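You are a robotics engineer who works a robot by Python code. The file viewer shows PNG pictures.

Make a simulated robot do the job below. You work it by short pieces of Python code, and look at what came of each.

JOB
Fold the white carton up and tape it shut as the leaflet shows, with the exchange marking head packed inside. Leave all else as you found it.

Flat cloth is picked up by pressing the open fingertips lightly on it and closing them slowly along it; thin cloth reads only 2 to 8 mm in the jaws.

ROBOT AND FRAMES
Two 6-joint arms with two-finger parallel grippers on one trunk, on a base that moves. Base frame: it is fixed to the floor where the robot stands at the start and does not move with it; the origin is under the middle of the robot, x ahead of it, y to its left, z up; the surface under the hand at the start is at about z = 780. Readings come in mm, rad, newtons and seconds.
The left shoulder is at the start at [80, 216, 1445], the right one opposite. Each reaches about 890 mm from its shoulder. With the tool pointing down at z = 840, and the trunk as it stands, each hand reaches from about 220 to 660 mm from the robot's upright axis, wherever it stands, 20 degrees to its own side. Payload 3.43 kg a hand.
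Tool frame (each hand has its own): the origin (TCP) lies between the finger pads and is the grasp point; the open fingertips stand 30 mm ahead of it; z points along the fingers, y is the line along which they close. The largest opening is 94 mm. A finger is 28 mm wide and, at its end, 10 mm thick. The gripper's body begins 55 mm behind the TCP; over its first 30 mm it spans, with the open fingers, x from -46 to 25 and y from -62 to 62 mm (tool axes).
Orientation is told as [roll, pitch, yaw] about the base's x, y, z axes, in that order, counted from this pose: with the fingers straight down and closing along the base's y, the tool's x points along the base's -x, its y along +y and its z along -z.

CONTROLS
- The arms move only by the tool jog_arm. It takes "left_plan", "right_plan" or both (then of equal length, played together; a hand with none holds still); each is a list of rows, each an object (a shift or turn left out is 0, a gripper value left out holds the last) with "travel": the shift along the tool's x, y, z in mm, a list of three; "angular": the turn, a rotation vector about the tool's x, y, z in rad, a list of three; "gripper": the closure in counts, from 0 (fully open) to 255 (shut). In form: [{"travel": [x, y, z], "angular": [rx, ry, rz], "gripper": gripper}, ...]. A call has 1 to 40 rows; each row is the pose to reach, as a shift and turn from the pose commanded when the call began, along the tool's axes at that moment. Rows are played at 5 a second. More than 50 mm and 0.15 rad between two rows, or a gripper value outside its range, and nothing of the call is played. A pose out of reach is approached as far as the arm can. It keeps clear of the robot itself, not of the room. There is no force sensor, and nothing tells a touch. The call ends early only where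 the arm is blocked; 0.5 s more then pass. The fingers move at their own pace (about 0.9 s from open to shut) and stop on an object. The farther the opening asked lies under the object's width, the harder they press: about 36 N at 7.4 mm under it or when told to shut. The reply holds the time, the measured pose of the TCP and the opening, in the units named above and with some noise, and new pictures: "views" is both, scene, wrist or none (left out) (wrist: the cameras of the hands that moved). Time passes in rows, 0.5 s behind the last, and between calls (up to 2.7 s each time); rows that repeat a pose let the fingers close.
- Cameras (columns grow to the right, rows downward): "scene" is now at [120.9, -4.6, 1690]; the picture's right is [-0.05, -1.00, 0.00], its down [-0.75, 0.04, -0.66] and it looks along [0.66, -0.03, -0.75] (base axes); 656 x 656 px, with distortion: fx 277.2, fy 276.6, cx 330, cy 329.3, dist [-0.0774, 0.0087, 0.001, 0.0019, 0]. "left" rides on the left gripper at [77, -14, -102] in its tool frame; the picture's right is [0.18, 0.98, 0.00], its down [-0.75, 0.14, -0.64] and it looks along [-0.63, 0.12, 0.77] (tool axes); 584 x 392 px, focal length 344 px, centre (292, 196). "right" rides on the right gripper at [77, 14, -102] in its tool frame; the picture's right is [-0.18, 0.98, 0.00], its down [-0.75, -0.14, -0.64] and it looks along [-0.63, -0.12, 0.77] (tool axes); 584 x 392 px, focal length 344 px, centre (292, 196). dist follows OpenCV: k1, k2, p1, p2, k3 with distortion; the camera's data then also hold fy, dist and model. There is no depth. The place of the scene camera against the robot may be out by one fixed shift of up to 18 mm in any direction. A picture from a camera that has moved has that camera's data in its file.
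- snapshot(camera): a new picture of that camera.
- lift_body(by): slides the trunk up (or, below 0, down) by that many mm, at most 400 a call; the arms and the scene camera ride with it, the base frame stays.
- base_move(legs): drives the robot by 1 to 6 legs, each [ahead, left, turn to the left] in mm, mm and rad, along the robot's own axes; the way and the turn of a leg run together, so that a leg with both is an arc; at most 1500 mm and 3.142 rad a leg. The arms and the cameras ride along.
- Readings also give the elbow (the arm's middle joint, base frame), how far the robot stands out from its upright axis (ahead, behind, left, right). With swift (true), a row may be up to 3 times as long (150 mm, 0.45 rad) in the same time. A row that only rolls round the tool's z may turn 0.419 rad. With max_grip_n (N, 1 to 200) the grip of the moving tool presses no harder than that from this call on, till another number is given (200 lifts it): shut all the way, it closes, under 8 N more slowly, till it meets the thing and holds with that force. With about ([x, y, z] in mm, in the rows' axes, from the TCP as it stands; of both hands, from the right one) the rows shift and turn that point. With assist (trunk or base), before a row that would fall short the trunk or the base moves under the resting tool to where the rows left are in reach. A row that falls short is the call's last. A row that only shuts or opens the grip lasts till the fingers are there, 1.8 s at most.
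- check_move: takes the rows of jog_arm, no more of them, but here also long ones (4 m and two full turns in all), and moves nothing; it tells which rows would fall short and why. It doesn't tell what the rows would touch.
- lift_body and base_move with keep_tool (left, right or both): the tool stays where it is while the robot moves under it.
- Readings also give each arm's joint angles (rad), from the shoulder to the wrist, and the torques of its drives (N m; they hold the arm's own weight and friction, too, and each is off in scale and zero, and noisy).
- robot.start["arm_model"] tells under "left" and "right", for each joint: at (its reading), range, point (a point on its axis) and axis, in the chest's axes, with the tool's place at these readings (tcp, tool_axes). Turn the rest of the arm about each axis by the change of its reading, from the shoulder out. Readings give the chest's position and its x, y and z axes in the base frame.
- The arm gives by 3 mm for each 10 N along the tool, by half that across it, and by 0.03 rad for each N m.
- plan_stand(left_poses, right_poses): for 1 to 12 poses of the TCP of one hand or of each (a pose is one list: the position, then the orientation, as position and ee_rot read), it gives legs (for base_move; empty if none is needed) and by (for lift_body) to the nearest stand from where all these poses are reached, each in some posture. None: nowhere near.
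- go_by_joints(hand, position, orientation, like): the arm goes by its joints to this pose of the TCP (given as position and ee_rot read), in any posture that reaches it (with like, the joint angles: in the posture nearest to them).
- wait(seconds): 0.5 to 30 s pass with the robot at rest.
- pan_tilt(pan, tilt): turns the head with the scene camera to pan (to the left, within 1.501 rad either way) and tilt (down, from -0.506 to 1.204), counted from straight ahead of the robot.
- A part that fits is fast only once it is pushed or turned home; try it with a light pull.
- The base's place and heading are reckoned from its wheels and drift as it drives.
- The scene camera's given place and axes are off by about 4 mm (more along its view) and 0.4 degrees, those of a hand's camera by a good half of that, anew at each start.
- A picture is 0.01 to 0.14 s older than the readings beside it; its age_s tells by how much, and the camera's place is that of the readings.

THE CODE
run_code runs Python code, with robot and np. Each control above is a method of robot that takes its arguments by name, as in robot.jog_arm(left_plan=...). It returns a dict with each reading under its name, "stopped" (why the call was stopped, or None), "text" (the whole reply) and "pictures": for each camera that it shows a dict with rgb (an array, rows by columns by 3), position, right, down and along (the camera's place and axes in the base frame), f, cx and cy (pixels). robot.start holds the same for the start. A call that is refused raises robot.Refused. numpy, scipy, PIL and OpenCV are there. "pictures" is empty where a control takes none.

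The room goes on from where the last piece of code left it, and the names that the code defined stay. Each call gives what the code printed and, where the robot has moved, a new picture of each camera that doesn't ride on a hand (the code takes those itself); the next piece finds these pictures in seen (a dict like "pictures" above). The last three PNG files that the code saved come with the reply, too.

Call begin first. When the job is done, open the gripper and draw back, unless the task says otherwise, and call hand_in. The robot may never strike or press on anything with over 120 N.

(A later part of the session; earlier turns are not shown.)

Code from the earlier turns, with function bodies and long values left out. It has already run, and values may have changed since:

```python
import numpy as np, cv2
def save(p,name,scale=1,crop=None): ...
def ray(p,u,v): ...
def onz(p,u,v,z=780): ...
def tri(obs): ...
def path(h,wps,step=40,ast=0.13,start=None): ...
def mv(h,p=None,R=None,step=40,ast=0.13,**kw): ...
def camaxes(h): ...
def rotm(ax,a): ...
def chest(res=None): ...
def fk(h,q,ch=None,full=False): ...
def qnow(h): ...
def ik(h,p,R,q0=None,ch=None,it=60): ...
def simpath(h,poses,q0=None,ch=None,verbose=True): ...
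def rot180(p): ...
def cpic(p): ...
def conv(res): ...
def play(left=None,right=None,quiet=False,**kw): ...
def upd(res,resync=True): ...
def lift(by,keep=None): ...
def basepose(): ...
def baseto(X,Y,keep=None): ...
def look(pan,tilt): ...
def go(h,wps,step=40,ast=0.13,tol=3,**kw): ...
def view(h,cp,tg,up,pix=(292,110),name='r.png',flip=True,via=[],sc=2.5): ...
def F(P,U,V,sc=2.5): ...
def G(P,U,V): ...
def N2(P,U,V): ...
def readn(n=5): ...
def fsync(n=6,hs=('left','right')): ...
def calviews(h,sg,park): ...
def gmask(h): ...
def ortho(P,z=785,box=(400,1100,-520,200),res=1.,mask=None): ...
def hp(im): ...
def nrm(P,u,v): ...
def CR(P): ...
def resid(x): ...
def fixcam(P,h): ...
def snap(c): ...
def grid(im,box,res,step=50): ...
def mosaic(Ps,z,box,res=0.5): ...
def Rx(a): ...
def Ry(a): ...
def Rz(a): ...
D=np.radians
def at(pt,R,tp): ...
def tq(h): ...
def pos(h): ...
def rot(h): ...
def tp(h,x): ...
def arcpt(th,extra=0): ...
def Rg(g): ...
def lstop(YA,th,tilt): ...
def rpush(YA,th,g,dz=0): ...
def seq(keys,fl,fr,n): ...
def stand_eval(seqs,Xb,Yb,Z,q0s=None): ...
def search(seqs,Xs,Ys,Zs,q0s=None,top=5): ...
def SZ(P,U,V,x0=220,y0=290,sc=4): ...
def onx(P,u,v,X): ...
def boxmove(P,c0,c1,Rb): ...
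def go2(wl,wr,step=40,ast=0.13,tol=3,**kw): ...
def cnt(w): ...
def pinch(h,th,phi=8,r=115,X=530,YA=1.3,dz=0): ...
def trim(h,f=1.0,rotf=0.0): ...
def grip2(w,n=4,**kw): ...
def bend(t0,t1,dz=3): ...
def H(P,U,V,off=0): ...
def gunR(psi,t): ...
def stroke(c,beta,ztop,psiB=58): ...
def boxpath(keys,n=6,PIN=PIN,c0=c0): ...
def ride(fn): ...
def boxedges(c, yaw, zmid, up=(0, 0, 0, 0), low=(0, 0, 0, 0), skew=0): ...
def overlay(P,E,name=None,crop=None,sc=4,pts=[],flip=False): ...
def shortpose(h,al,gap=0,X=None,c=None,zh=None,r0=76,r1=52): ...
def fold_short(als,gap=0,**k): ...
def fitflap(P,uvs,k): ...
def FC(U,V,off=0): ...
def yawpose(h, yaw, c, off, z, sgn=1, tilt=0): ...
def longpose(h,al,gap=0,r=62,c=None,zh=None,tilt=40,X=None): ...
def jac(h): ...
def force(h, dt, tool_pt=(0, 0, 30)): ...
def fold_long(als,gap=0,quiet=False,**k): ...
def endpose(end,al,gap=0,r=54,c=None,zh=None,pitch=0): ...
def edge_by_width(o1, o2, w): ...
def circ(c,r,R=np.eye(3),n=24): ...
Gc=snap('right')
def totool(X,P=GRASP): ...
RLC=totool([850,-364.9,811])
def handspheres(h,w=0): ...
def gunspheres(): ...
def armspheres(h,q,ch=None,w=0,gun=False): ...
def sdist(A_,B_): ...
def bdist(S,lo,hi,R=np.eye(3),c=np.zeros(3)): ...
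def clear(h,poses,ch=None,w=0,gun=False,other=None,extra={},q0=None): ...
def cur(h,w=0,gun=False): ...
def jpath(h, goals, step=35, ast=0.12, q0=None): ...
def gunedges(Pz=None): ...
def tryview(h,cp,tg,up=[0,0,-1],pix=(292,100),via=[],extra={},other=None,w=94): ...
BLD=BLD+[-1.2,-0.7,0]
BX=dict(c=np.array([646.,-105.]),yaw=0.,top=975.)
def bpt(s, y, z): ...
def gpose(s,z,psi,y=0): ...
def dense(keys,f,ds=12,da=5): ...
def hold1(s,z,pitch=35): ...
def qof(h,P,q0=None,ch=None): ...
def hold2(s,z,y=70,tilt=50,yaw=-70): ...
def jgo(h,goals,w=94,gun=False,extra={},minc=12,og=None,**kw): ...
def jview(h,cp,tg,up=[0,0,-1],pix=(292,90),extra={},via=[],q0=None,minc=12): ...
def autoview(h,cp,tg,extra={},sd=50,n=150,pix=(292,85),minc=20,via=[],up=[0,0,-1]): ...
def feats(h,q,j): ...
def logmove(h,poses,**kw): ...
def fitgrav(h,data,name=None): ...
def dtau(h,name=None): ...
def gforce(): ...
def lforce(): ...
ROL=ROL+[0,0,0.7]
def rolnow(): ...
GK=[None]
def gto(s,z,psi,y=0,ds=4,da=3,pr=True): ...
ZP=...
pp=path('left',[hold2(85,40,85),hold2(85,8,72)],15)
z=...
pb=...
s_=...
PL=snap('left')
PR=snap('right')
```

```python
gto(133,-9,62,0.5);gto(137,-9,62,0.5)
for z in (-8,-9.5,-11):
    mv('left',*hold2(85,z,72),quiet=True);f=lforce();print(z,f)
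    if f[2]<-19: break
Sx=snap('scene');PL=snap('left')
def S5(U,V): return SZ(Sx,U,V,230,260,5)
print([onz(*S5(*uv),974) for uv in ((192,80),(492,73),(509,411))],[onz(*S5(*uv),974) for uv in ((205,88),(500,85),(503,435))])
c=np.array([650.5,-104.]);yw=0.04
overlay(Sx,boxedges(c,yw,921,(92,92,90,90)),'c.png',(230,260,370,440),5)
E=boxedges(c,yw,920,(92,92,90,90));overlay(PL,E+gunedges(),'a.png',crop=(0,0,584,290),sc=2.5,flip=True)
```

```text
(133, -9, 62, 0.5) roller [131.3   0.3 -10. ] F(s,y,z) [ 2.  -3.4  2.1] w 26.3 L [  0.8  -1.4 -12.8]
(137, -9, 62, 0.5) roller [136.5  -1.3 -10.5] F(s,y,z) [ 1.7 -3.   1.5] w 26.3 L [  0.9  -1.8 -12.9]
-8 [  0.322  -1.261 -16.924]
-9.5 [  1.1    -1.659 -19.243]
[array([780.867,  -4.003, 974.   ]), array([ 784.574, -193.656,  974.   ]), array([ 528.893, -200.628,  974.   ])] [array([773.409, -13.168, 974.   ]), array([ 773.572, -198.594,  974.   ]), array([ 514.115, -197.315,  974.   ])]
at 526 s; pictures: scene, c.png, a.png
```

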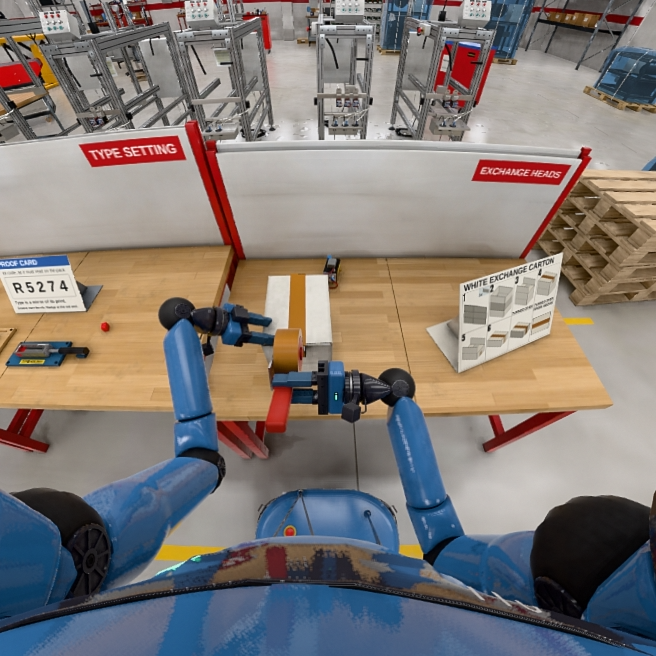

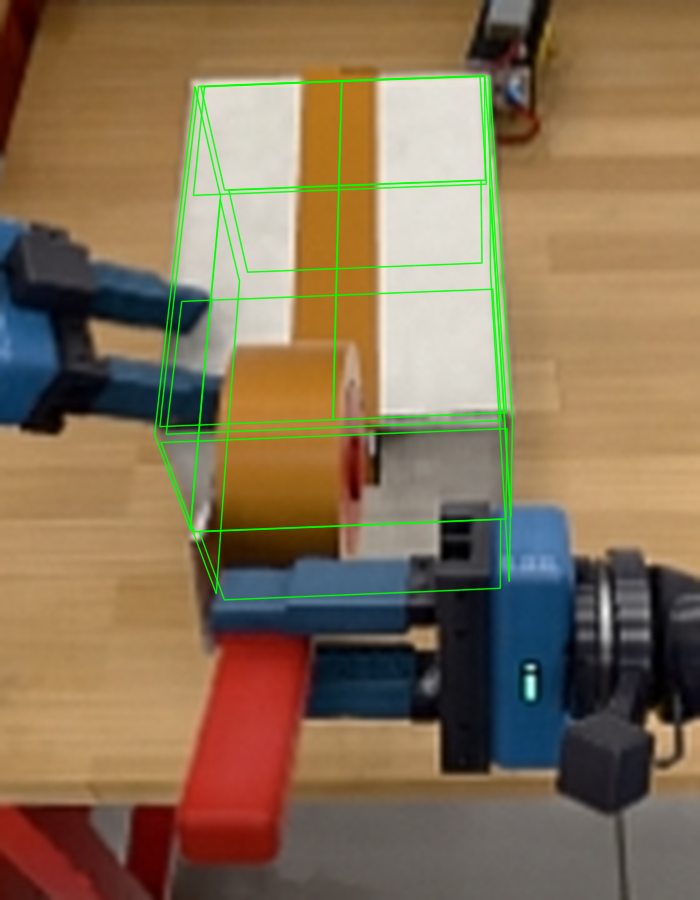

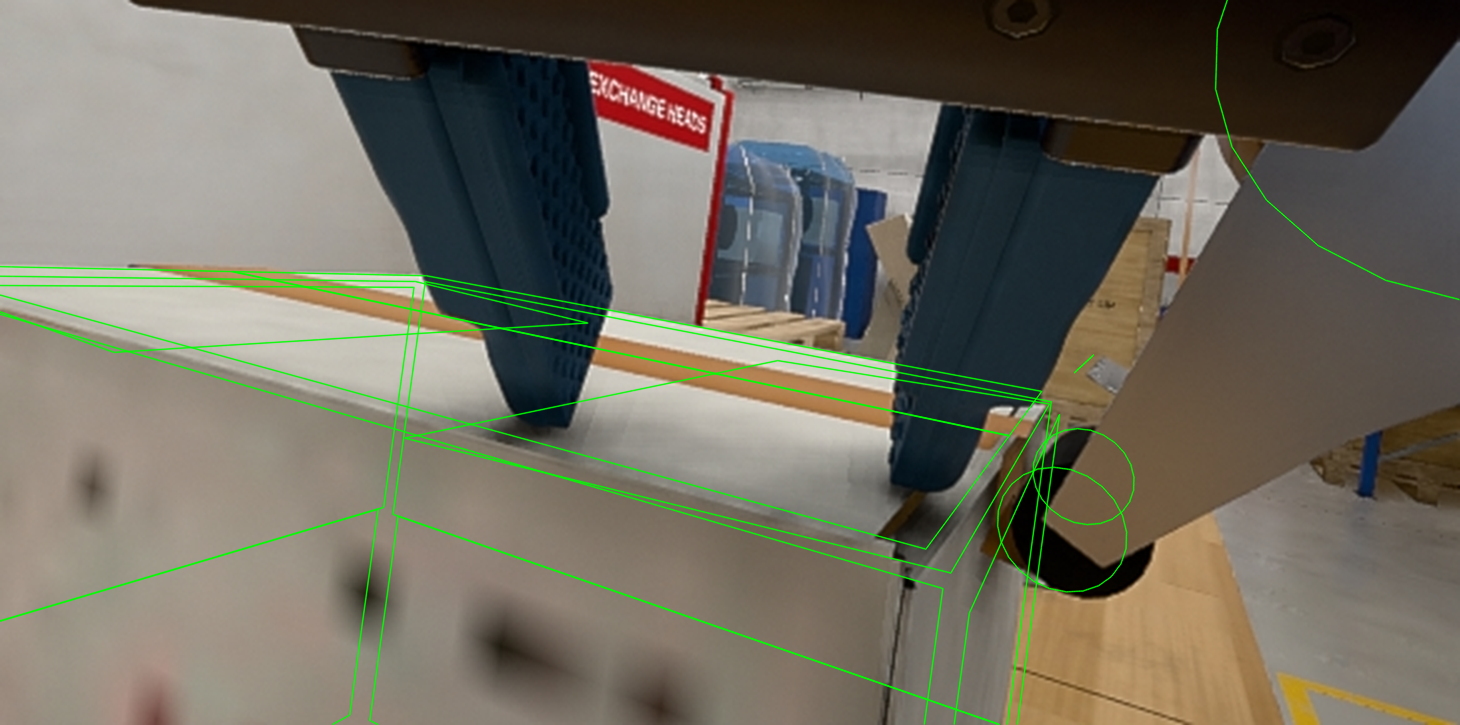

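```python
BX.update(c=np.array([655.5,-103.]),yaw=0.033);GK[0]=(147.6,-9,62,2)
f0=gto(147,-9,62,0)
for s_ in np.arange(144,132,-1.5):
    f=gto(s_,-9,62,0)
    if f[0]-f0[0]<-4: break
SP=s_
for z in (-18,-28,-38,-48,-56):
    f=gto(SP,z,62,0,ds=3)
PL=snap('left');overlay(PL,[],'a.png',crop=(0,0,400,290),sc=3,flip=True)
```

```text
(147, -9, 62, 0) roller [145.5   1.8 -10.3] F(s,y,z) [ 0.8 -2.3  0.9] w 26.3 L [  0.2  -1.7 -21.6]
(np.float64(144.0), -9, 62, 0) roller [144.3  -0.8 -10.4] F(s,y,z) [ 0.1 -1.4  0.5] w 26.3 L [  0.9  -2.2 -21.9]
(np.float64(142.5), -9, 62, 0) roller [140.8   0.2  -9.6] F(s,y,z) [ 1.2 -3.8  1.4] w 26.3 L [  0.6  -2.1 -21.5]
(np.float64(141.0), -9, 62, 0) roller [141.3   0.3 -11.8] F(s,y,z) [-0.3 -3.8  2. ] w 26.3 L [ -0.2  -1.6 -20.6]
(np.float64(139.5), -9, 62, 0) roller [142.5  -0.2 -11.3] F(s,y,z) [-3.3 -1.9  0.5] w 26.3 L [  1.   -2.6 -21.3]
(np.float64(139.5), -18, 62, 0) roller [141.4   1.2 -19.9] F(s,y,z) [-2.3 -4.1  1.2] w 26.3 L [  0.9  -2.8 -21.3]
(np.float64(139.5), -28, 62, 0) roller [141.2   0.5 -29.2] F(s,y,z) [-3.  -3.1  0.6] w 26.3 L [  0.5  -1.8 -20.7]
(np.float64(139.5), -38, 62, 0) roller [141.3   1.9 -40.3] F(s,y,z) [-1.8 -4.5  1.6] w 26.3 L [  0.6  -2.1 -20.7]
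(np.float64(139.5), -48, 62, 0) roller [142.3   1.1 -50.2] F(s,y,z) [-1.6 -4.3  2.2] w 26.3 L [  0.3  -1.8 -20.5]
(np.float64(139.5), -56, 62, 0) roller [141.7   1.2 -57.1] F(s,y,z) [-3.4 -3.1  0.7] w 26.3 L [  1.1  -2.9 -21.6]
at 535 s; pictures: scene, a.png
```

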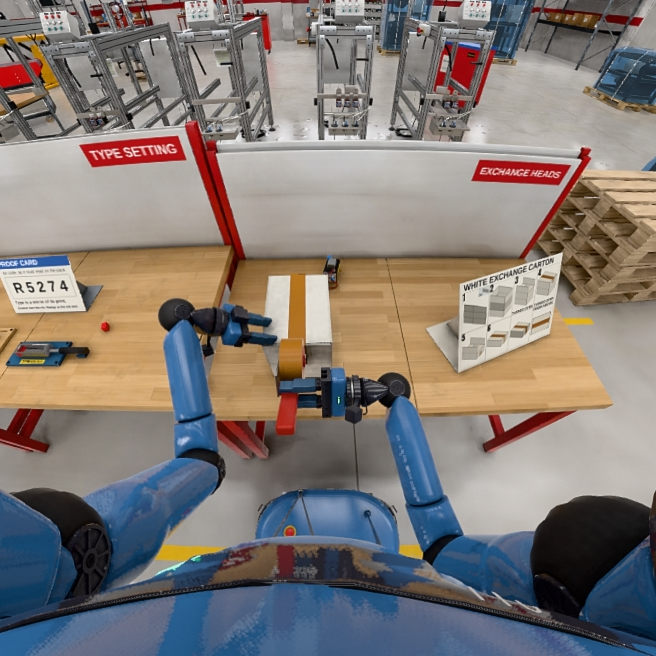

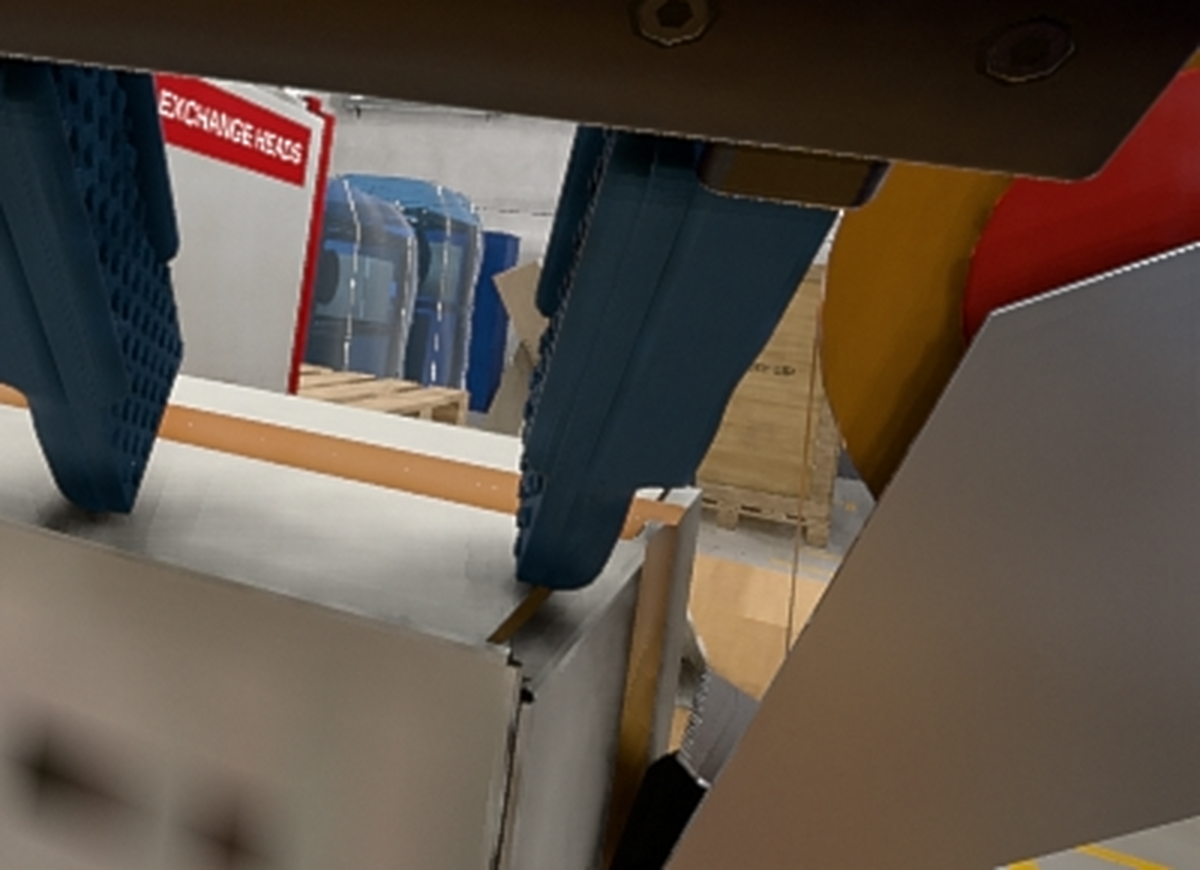

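```python
gto(SP,-67,62,0,ds=3)
ims=[]
for psi in (56,50,46,43,40):
    f=gto(SP,-67,psi,0,da=2);X=Rz(BX['yaw']).T@(tp('right',BLD)-np.r_[BX['c'],BX['top']]);print('   blade',-X[0],X[2])
    ims.append(overlay(snap('left'),[],crop=(110,0,240,150),sc=2.7,flip=True))
save(np.hstack(ims),'a.png')
```

```text
(np.float64(139.5), -67, 62, 0) roller [140.9   0.2 -70.6] F(s,y,z) [-3.4 -3.6  1.1] w 26.3 L [  0.6  -2.2 -20.6]
(np.float64(139.5), -67, 56, 0) roller [141.8   0.1 -69.5] F(s,y,z) [-1.7 -3.8  2.7] w 26.3 L [ -0.1  -1.5 -20.3]
   blade 137.03794844228906 -41.53167862956934
(np.float64(139.5), -67, 50, 0) roller [142.    0.4 -70.6] F(s,y,z) [-1.6 -2.8  2.1] w 26.3 L [  0.9  -2.1 -21.2]
   blade 134.60074188566767 -43.153570665944585
(np.float64(139.5), -67, 46, 0) roller [141.   -1.3 -69. ] F(s,y,z) [-2.7 -1.6  0.2] w 26.3 L [  1.2  -2.3 -21.5]
   blade 131.73115279976645 -42.11824315600177
(np.float64(139.5), -67, 43, 0) roller [142.4  -0.8 -69.3] F(s,y,z) [-2.7 -2.6  0.1] w 26.3 L [  0.2  -1.8 -20.5]
   blade 131.71427096676766 -42.98001489862054
(np.float64(139.5), -67, 40, 0) roller [142.8  -1.1 -67.6] F(s,y,z) [-6.2 -1.2 -2.6] w 26.3 L [  1.3  -2.5 -20.7]
   blade 130.6739987290045 -41.93722940911971
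at 543 s; pictures: scene, a.png
```

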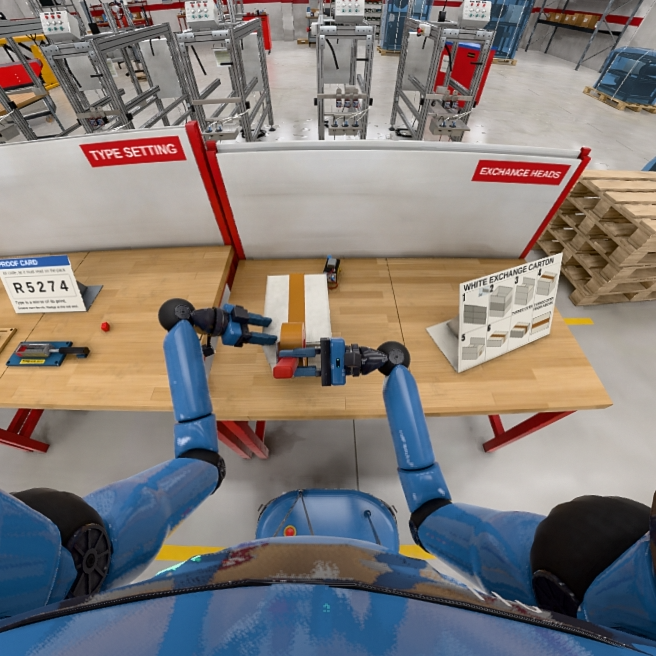

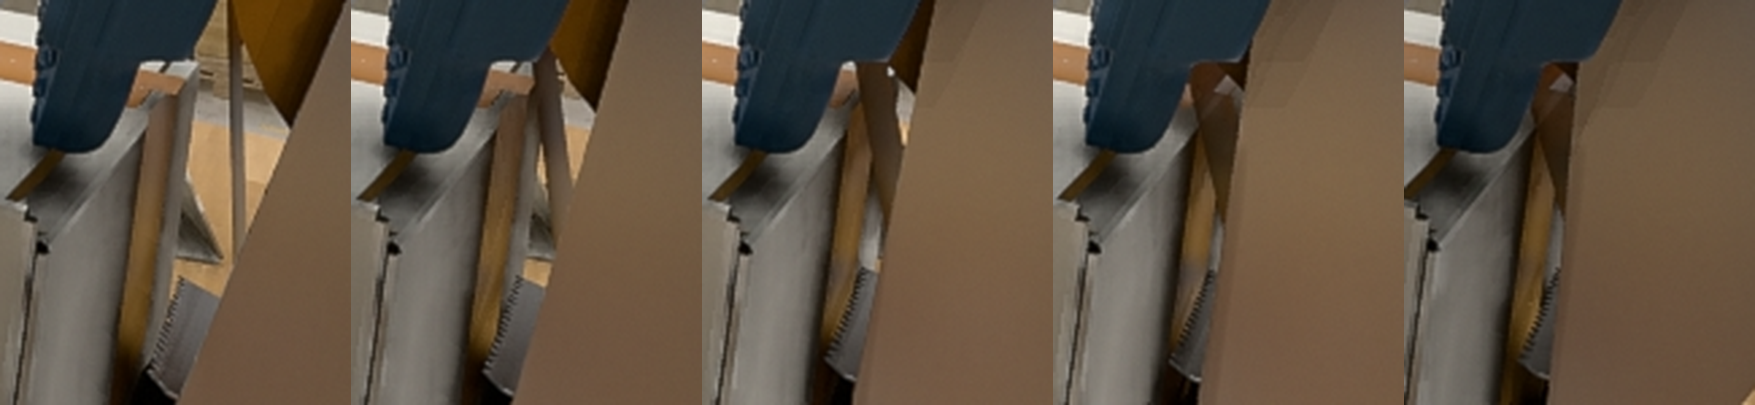

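```python
I0=overlay(snap('left'),[],crop=(110,0,240,150),sc=5,flip=True)
gto(152,-67,42,0,ds=3);gto(156,-50,60,0,ds=3)
I1=overlay(snap('left'),[],crop=(90,0,240,150),sc=5,flip=True)
save(np.hstack([I0,I1]),'a.png')
```

```text
(152, -67, 42, 0) roller [151.8  -0.9 -68.6] F(s,y,z) [-0.1 -0.5  0.4] w 26.3 L [  1.   -2.5 -22.1]
(156, -50, 60, 0) roller [155.   -1.  -49.7] F(s,y,z) [ 0.6 -2.   0.9] w 26.3 L [  0.6  -1.8 -21.4]
at 549 s; pictures: scene, a.png
```

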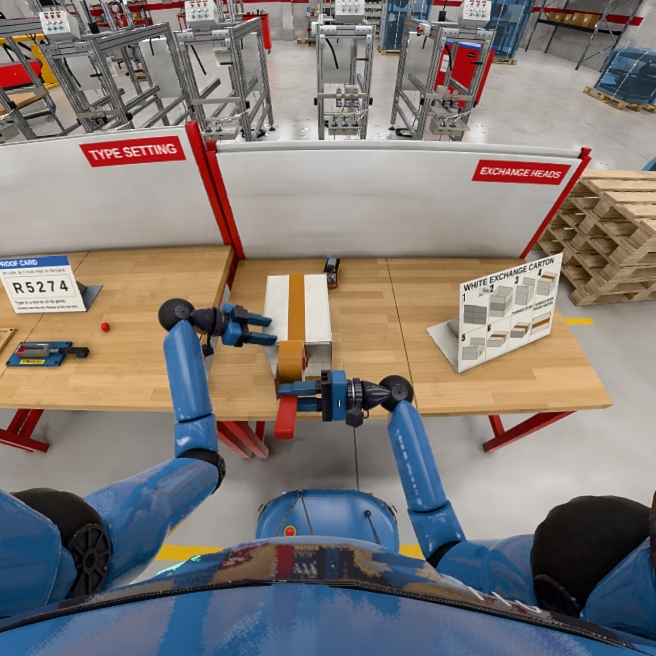

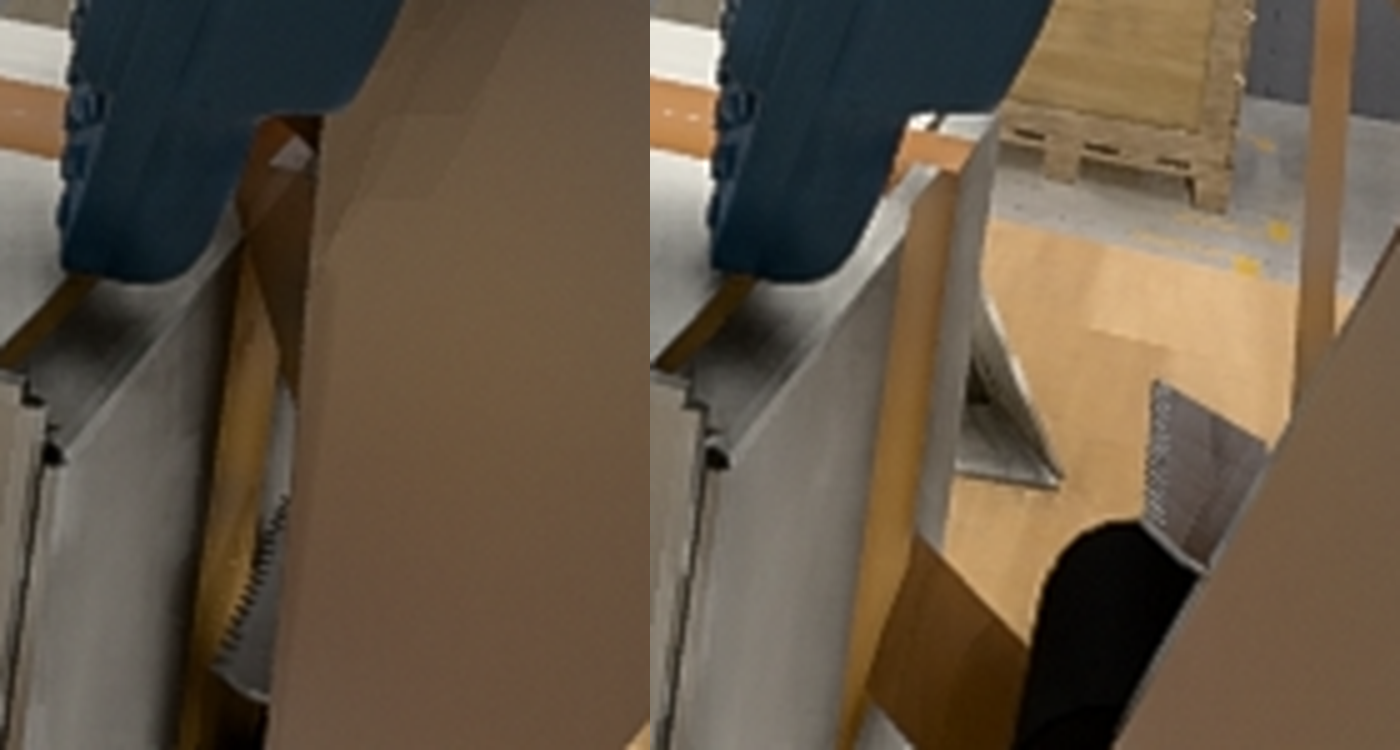

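```python
PL=snap('left')
def tobox(X):
    X=Rz(BX['yaw']).T@(np.array(X)-np.r_[BX['c'],BX['top']]);return np.array([-X[0],X[1],X[2]])
def ony(P,u,v,y):
    o=tobox(P['position']);d=tobox(P['position']+ray(P,u,v))-o;return o+d*(y-o[1])/d[1]
def I1p(U,V): return (PL,240-(U-650)/5,150-V/5)
print('anchor',ony(*I1p(868,685),24),ony(*I1p(915,535),-24),'top of leg',ony(*I1p(905,218),24),ony(*I1p(958,172),-24))
print('blade',ony(*I1p(1143,520),26),ony(*I1p(1155,380),-26),'model',tobox(tp('right',BLD)),'roller',rolnow())
overlay(PL,gunedges(),'a.png',crop=(0,0,300,200),sc=4.5,flip=True)
```

```text
anchor [132.16   24.    -44.685] [130.077 -24.    -47.386] top of leg [129.817  24.     -0.7  ] [129.399 -24.     -3.5  ]
blade [153.415  26.    -21.764] [153.614 -26.    -22.688] model [152.825  -1.81  -21.425] roller [155.012  -1.036 -49.742]
at 549 s; pictures: a.png
```

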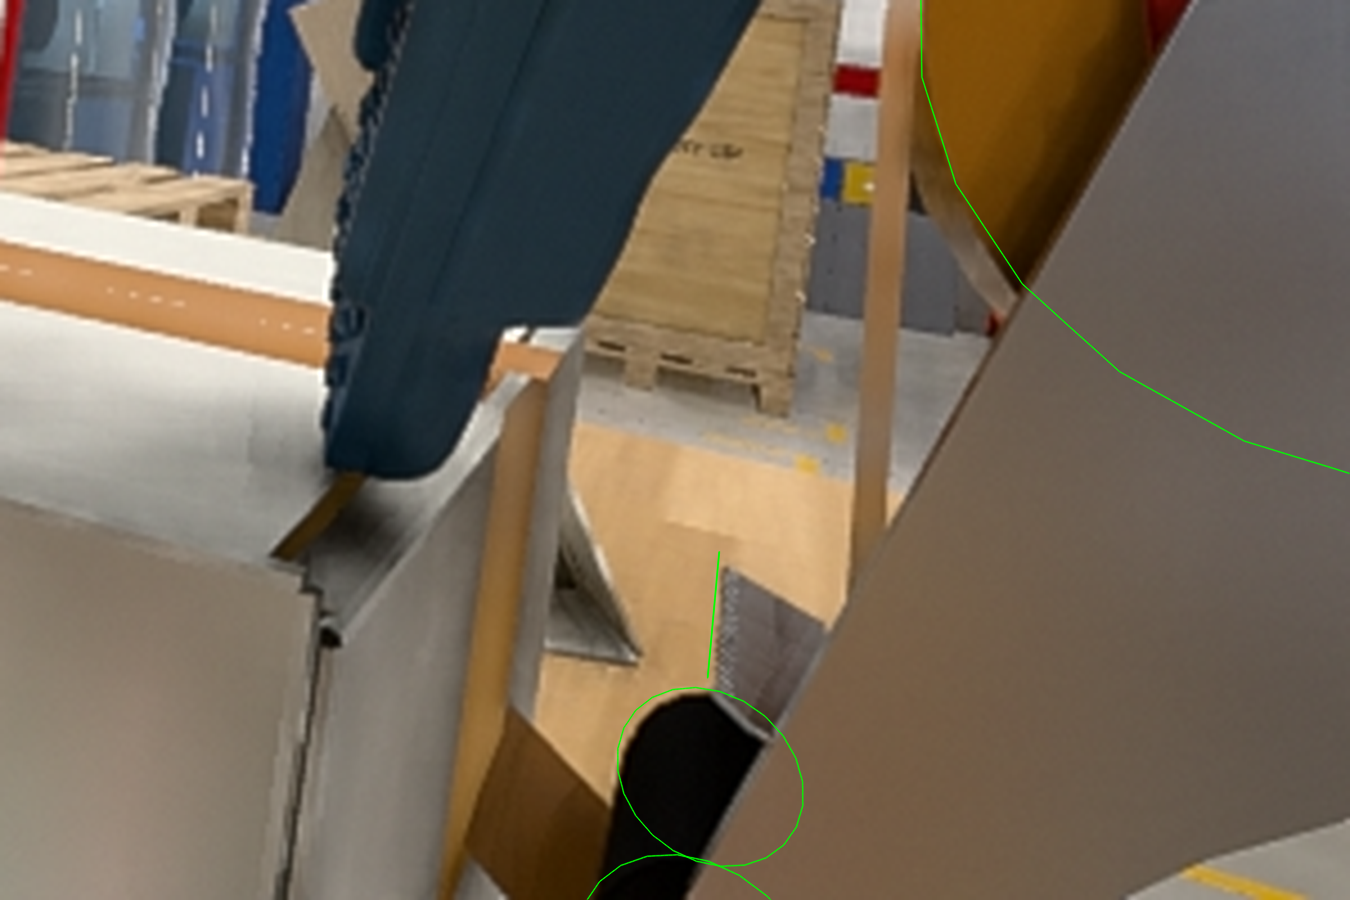

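```python
def b2r(sb,zb,psi):
    a,b=-(BLD-ROL)[0],(BLD-ROL)[1];p=D(psi)
    return (sb-(-a*np.sin(p)-b*np.cos(p)),zb-(-a*np.cos(p)+b*np.sin(p)),psi)
def rollgap():
    X=tobox(tp('right',RLC));return np.hypot(max(X[0]-130,0),max(X[2],0))-52
def bto(sb,zb,psi,y=0.5,**k):
    s_,z,ps=b2r(sb,zb,psi);f=gto(round(s_,1),round(z,1),ps,y,**k);print('     blade',np.round(tobox(tp('right',BLD)),1),'roll gap',round(rollgap(),1));return f
def zl(): return overlay(snap('left'),[],crop=(120,0,230,110),sc=4,flip=True)
ims=[]
bto(142,-48,50);bto(134,-50,42);ims.append(zl())
bto(133,-50,35);ims.append(zl());bto(132,-49,30);ims.append(zl());bto(129,-49,30);ims.append(zl())
save(np.hstack(ims),'a.png')
```

```text
(np.float64(149.2), np.float64(-75.5), 50, 0.5) roller [148.1  -0.4 -76.5] F(s,y,z) [ 0.8 -2.6  1.4] w 26.3 L [  0.9  -2.  -21.4]
     blade [140.9  -1.1 -49. ] roll gap 21.1
(np.float64(145.0), np.float64(-76.2), 42, 0.5) roller [142.5   0.7 -76.9] F(s,y,z) [-0.6 -1.5 -0.7] w 26.3 L [  1.2  -2.3 -21.8]
     blade [131.7  -0.1 -50.6] roll gap 7.3
(np.float64(147.1), np.float64(-74.7), 35, 0.5) roller [149.6   1.1 -74.9] F(s,y,z) [-5.5 -0.7 -4.7] w 26.3 L [  1.7  -3.3 -19. ]
     blade [135.3   0.5 -50.4] roll gap 5.0
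(np.float64(148.2), np.float64(-72.4), 30, 0.5) roller [152.    0.3 -73.4] F(s,y,z) [-4.8 -0.8 -3.2] w 26.3 L [ -0.2  -2.6 -17.1]
     blade [135.6  -0.5 -50.2] roll gap 2.7
(np.float64(145.2), np.float64(-72.4), 30, 0.5) roller [149.8  -0.7 -72.3] F(s,y,z) [-5.3 -0.7 -5.1] w 26.3 L [ -0.9  -2.4 -16.4]
     blade [133.4  -1.7 -49.1] roll gap 2.8
at 556 s; pictures: scene, a.png
```

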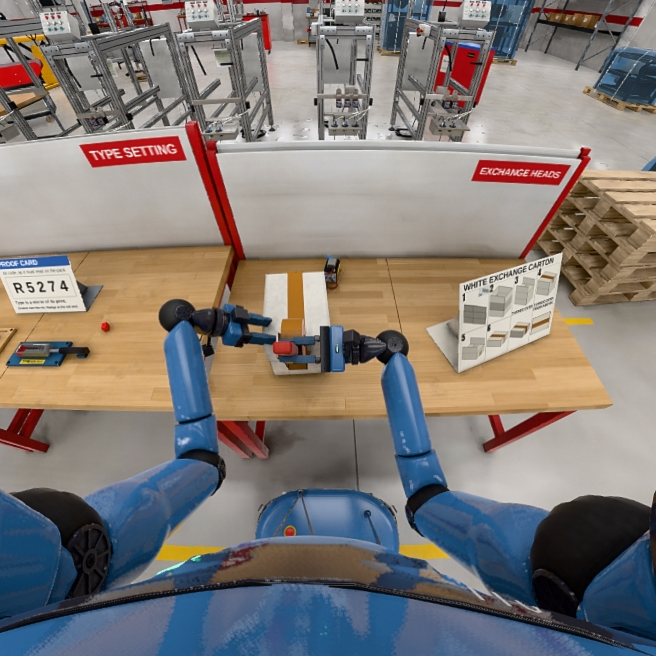

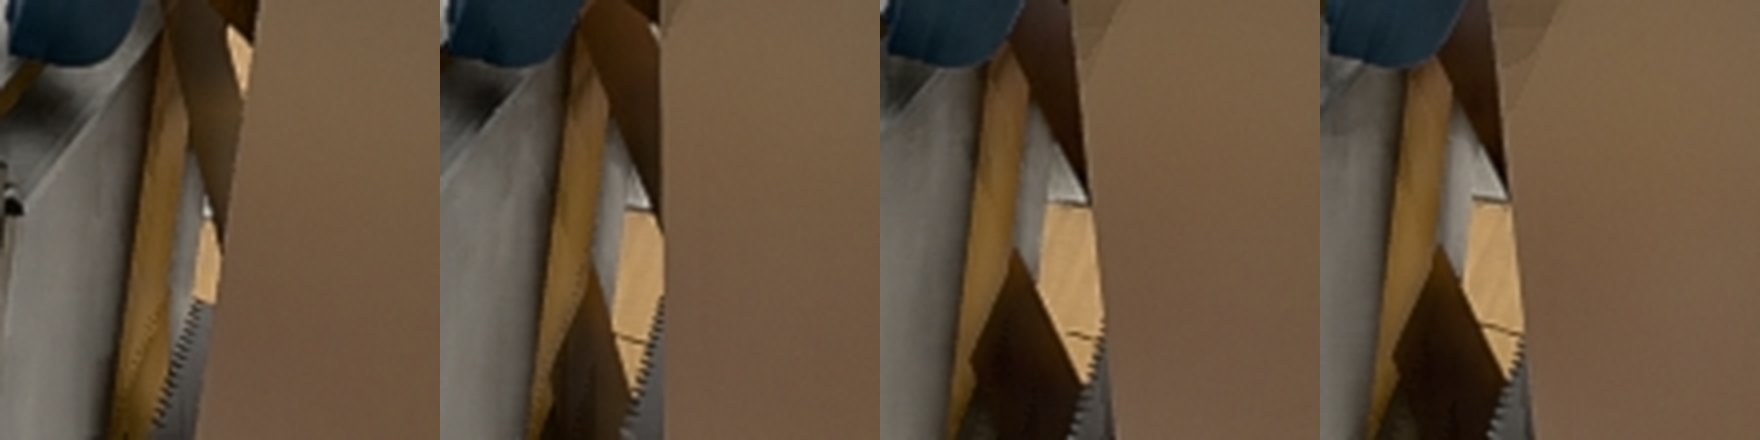

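```python
gto(156,-66,45,0.5,ds=3);gto(152,-52,58,0.5,ds=3)
Sx=snap('scene');PL=snap('left')
c=np.array([663.,-98.]);yw=0.07
overlay(Sx,boxedges(c,yw,921,(92,92,90,90)),'c.png',(230,250,370,430),5)
E=boxedges(c,yw,920,(92,92,90,90),None);overlay(PL,E,'a.png',crop=(0,0,584,290),sc=2.5,flip=True)
```

```text
(156, -66, 45, 0.5) roller [154.4  -0.2 -67.4] F(s,y,z) [ 1.4 -3.   1.9] w 26.3 L [ -0.6  -3.1 -18.8]
(152, -52, 58, 0.5) roller [152.3   0.1 -52.7] F(s,y,z) [ 2.9 -5.   2.1] w 26.3 L [ -0.8  -2.3 -18.3]
at 563 s; pictures: scene, c.png, a.png
```

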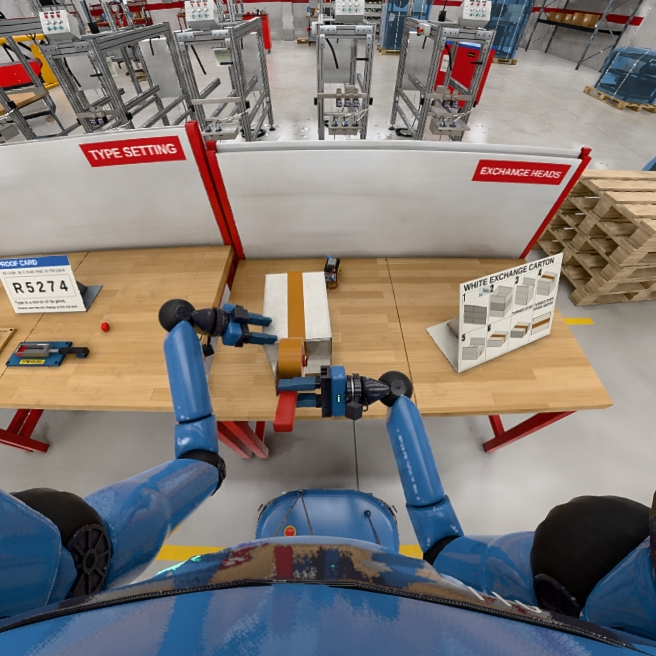

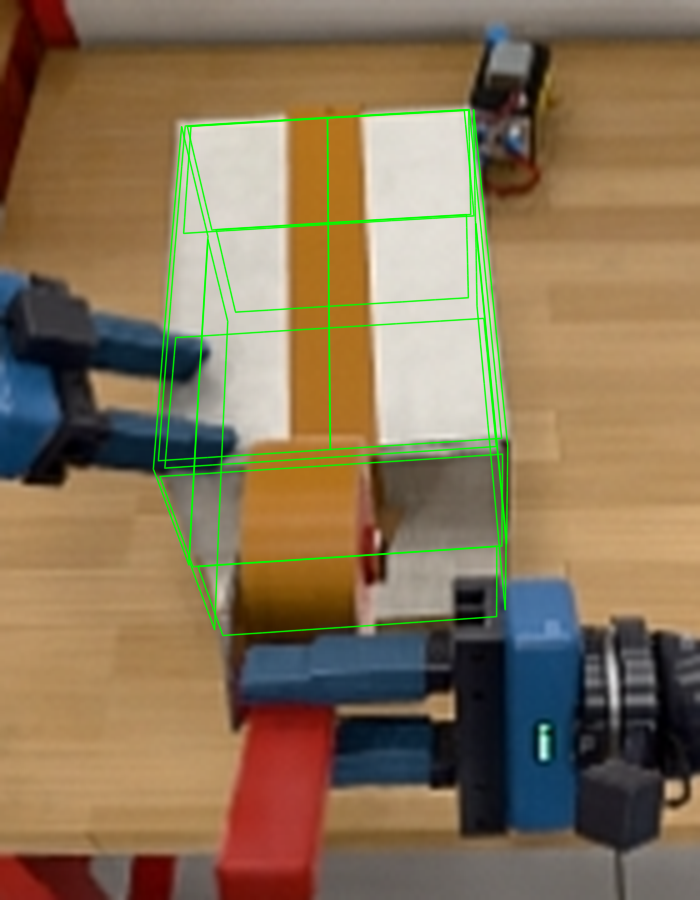

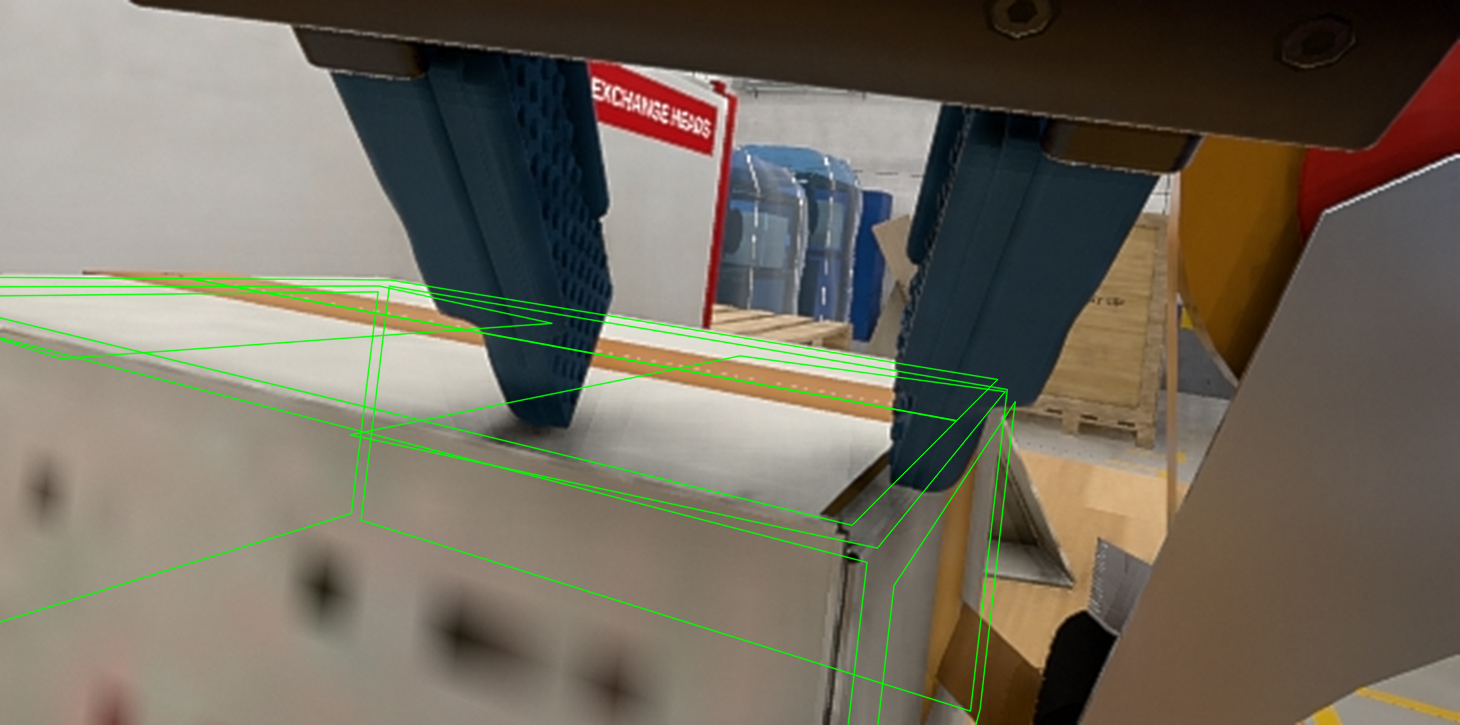

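```python
mv('left',*hold2(85,6,72),step=5,quiet=True)
Xr=bpt(GK[0][0],GK[0][3],GK[0][1])
BX.update(c=np.array([663.,-97.5]),yaw=0.072);b=tobox(Xr);GK[0]=(b[0],b[2],58,b[1]);print(GK[0])
go('left',[hold2(80,6,66)],step=8,quiet=True);tL0=tq('left')
for z in (0,-3,-6,-8,-10,-11,-12):
    mv('left',*hold2(80,z,66),quiet=True);f=lforce()
    if f[2]<-21: break
print(z,f)
ims=[]
bto(140,-26,48,0);f0=gforce()
for sb in (135,132,130,128,126):
    f=bto(sb,-26,38,0);ims.append(zl())
    if f[0]<-4.5: break
save(np.hstack(ims),'a.png')
```

```text
(np.float64(159.74114993522602), np.float64(-52.0), 58, np.float64(1.479900567863621))
-11 [  0.918  -1.125 -21.934]
(np.float64(148.2), np.float64(-53.2), 48, 0) roller [146.6  -0.3 -53.1] F(s,y,z) [-0.  -0.7 -0.1] w 26.3 L [  0.5  -1.  -21.1]
     blade [138.5  -1.1 -25.9] roll gap 33.1
(np.float64(147.8), np.float64(-51.4), 38, 0) roller [146.6  -1.  -53.9] F(s,y,z) [ 0.7 -1.8  1.2] w 26.3 L [  0.4  -1.1 -20.9]
     blade [134.   -1.8 -28.5] roll gap 24.9
(np.float64(144.8), np.float64(-51.4), 38, 0) roller [143.3  -0.3 -51.5] F(s,y,z) [ 0.  -0.9  0.6] w 26.3 L [  0.5  -1.  -21.2]
     blade [130.7  -1.1 -26.1] roll gap 25.6
(np.float64(142.8), np.float64(-51.4), 38, 0) roller [141.3  -0.4 -51.9] F(s,y,z) [ 0.1 -1.4  0.6] w 26.3 L [  0.1  -0.7 -20.5]
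     blade [128.6  -1.2 -26.5] roll gap 24.4
(np.float64(140.8), np.float64(-51.4), 38, 0) roller [139.8  -0.5 -52.6] F(s,y,z) [ 0.4 -1.5  0.8] w 26.3 L [  0.2  -0.8 -20.8]
     blade [127.2  -1.3 -27.2] roll gap 23.2
(np.float64(138.8), np.float64(-51.4), 38, 0) roller [140.   -1.2 -52.3] F(s,y,z) [-3.1  0.6 -1.8] w 26.3 L [  0.2  -0.9 -20.3]
     blade [127.2  -2.  -27. ] roll gap 23.3
at 575 s; pictures: scene
```

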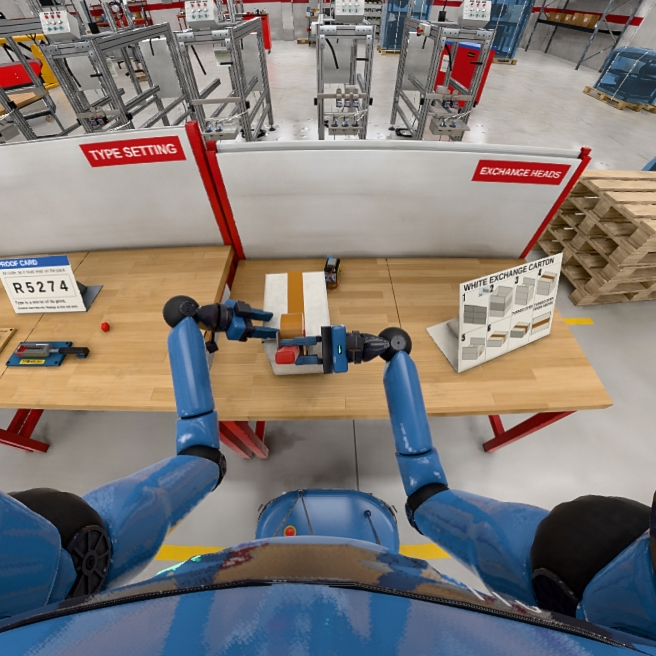

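```python
save(np.hstack(ims[1:]),'b.png',0.9)
PL=snap('left');overlay(PL,[],'a.png',crop=(90,0,260,130),sc=7,flip=True)
```

```text
at 575 s; pictures: b.png, a.png
```

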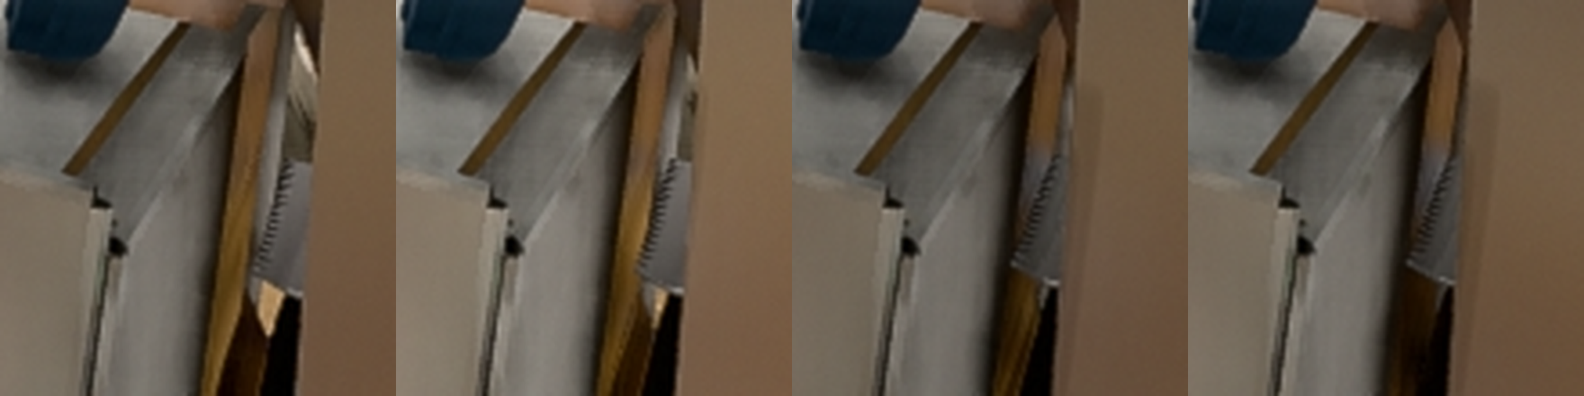

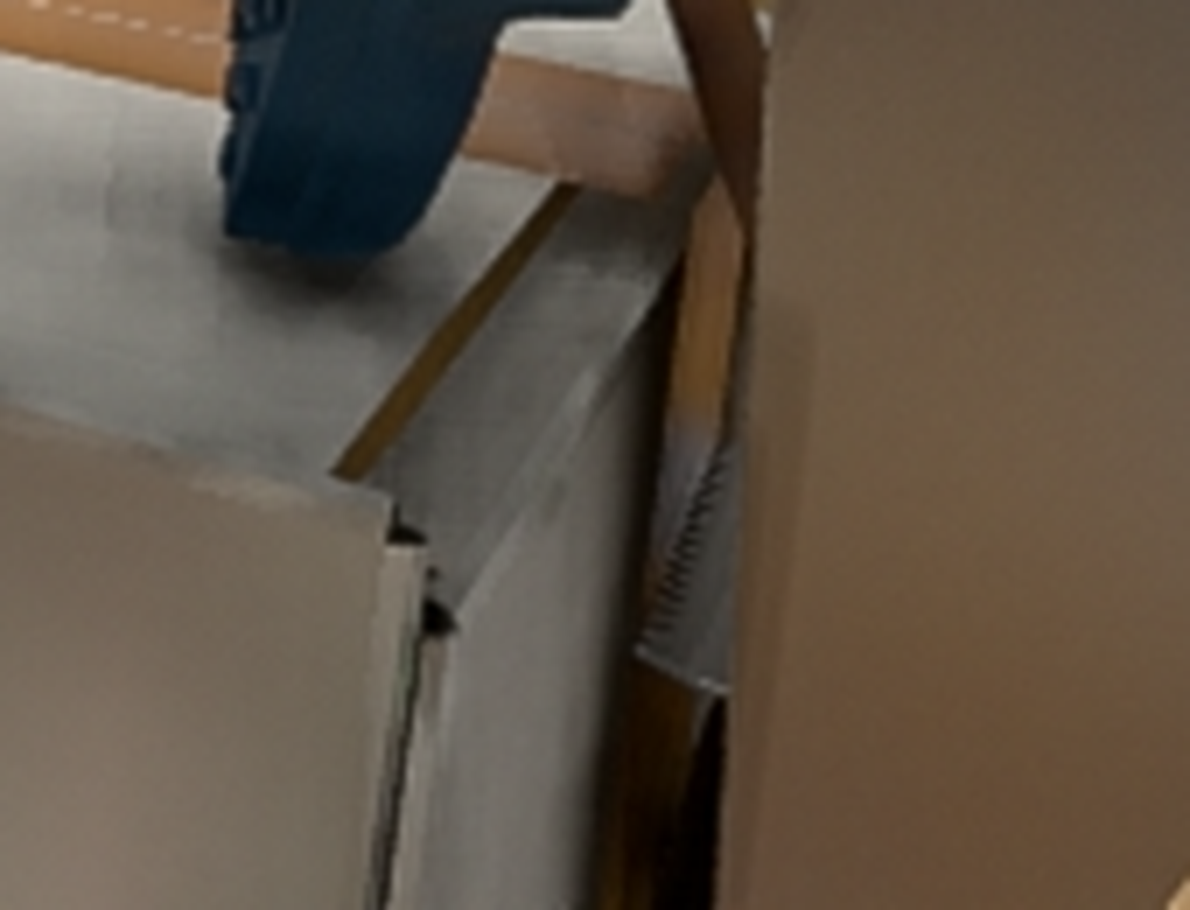

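```python
bto(140,-26,40,0);gto(158,-45,58,0,ds=3)
PL=snap('left');overlay(PL,[],'a.png',crop=(60,0,260,130),sc=6,flip=True)
```

```text
(np.float64(151.9), np.float64(-51.8), 40, 0) roller [150.   -1.3 -52.7] F(s,y,z) [-0.1 -0.3  0.3] w 26.3 L [  0.3  -1.1 -20.5]
     blade [138.3  -2.1 -26.8] roll gap 29.1
(158, -45, 58, 0) roller [156.9  -1.3 -44.7] F(s,y,z) [ 0.8 -2.   0.8] w 26.3 L [  0.4  -1.4 -21. ]
at 581 s; pictures: scene, a.png
```

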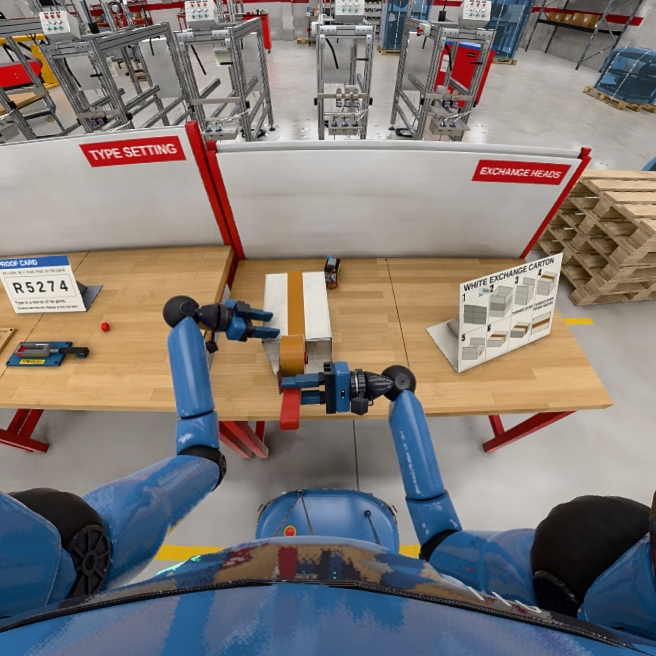

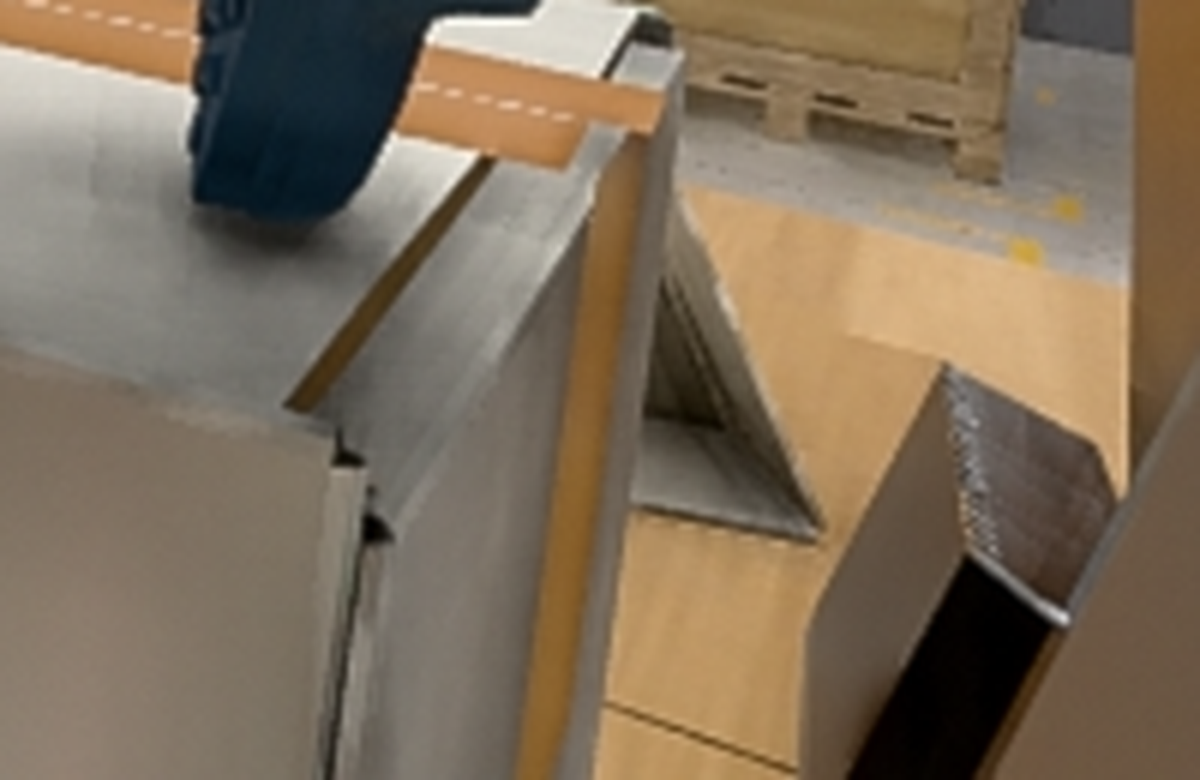

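```python
gto(175,-20,55,0,ds=10,pr=False);gto(165,70,35,-30,ds=20,da=6,pr=False);gto(60,90,0,-180,ds=25,da=6,pr=False)
go('left',[hold2(80,10,66),hold2(60,60,130)],step=8,quiet=True)
Sx=snap('scene');save(Sx,'a.png',7,(245,255,355,395))
```

```text
at 590 s; pictures: scene, a.png
```

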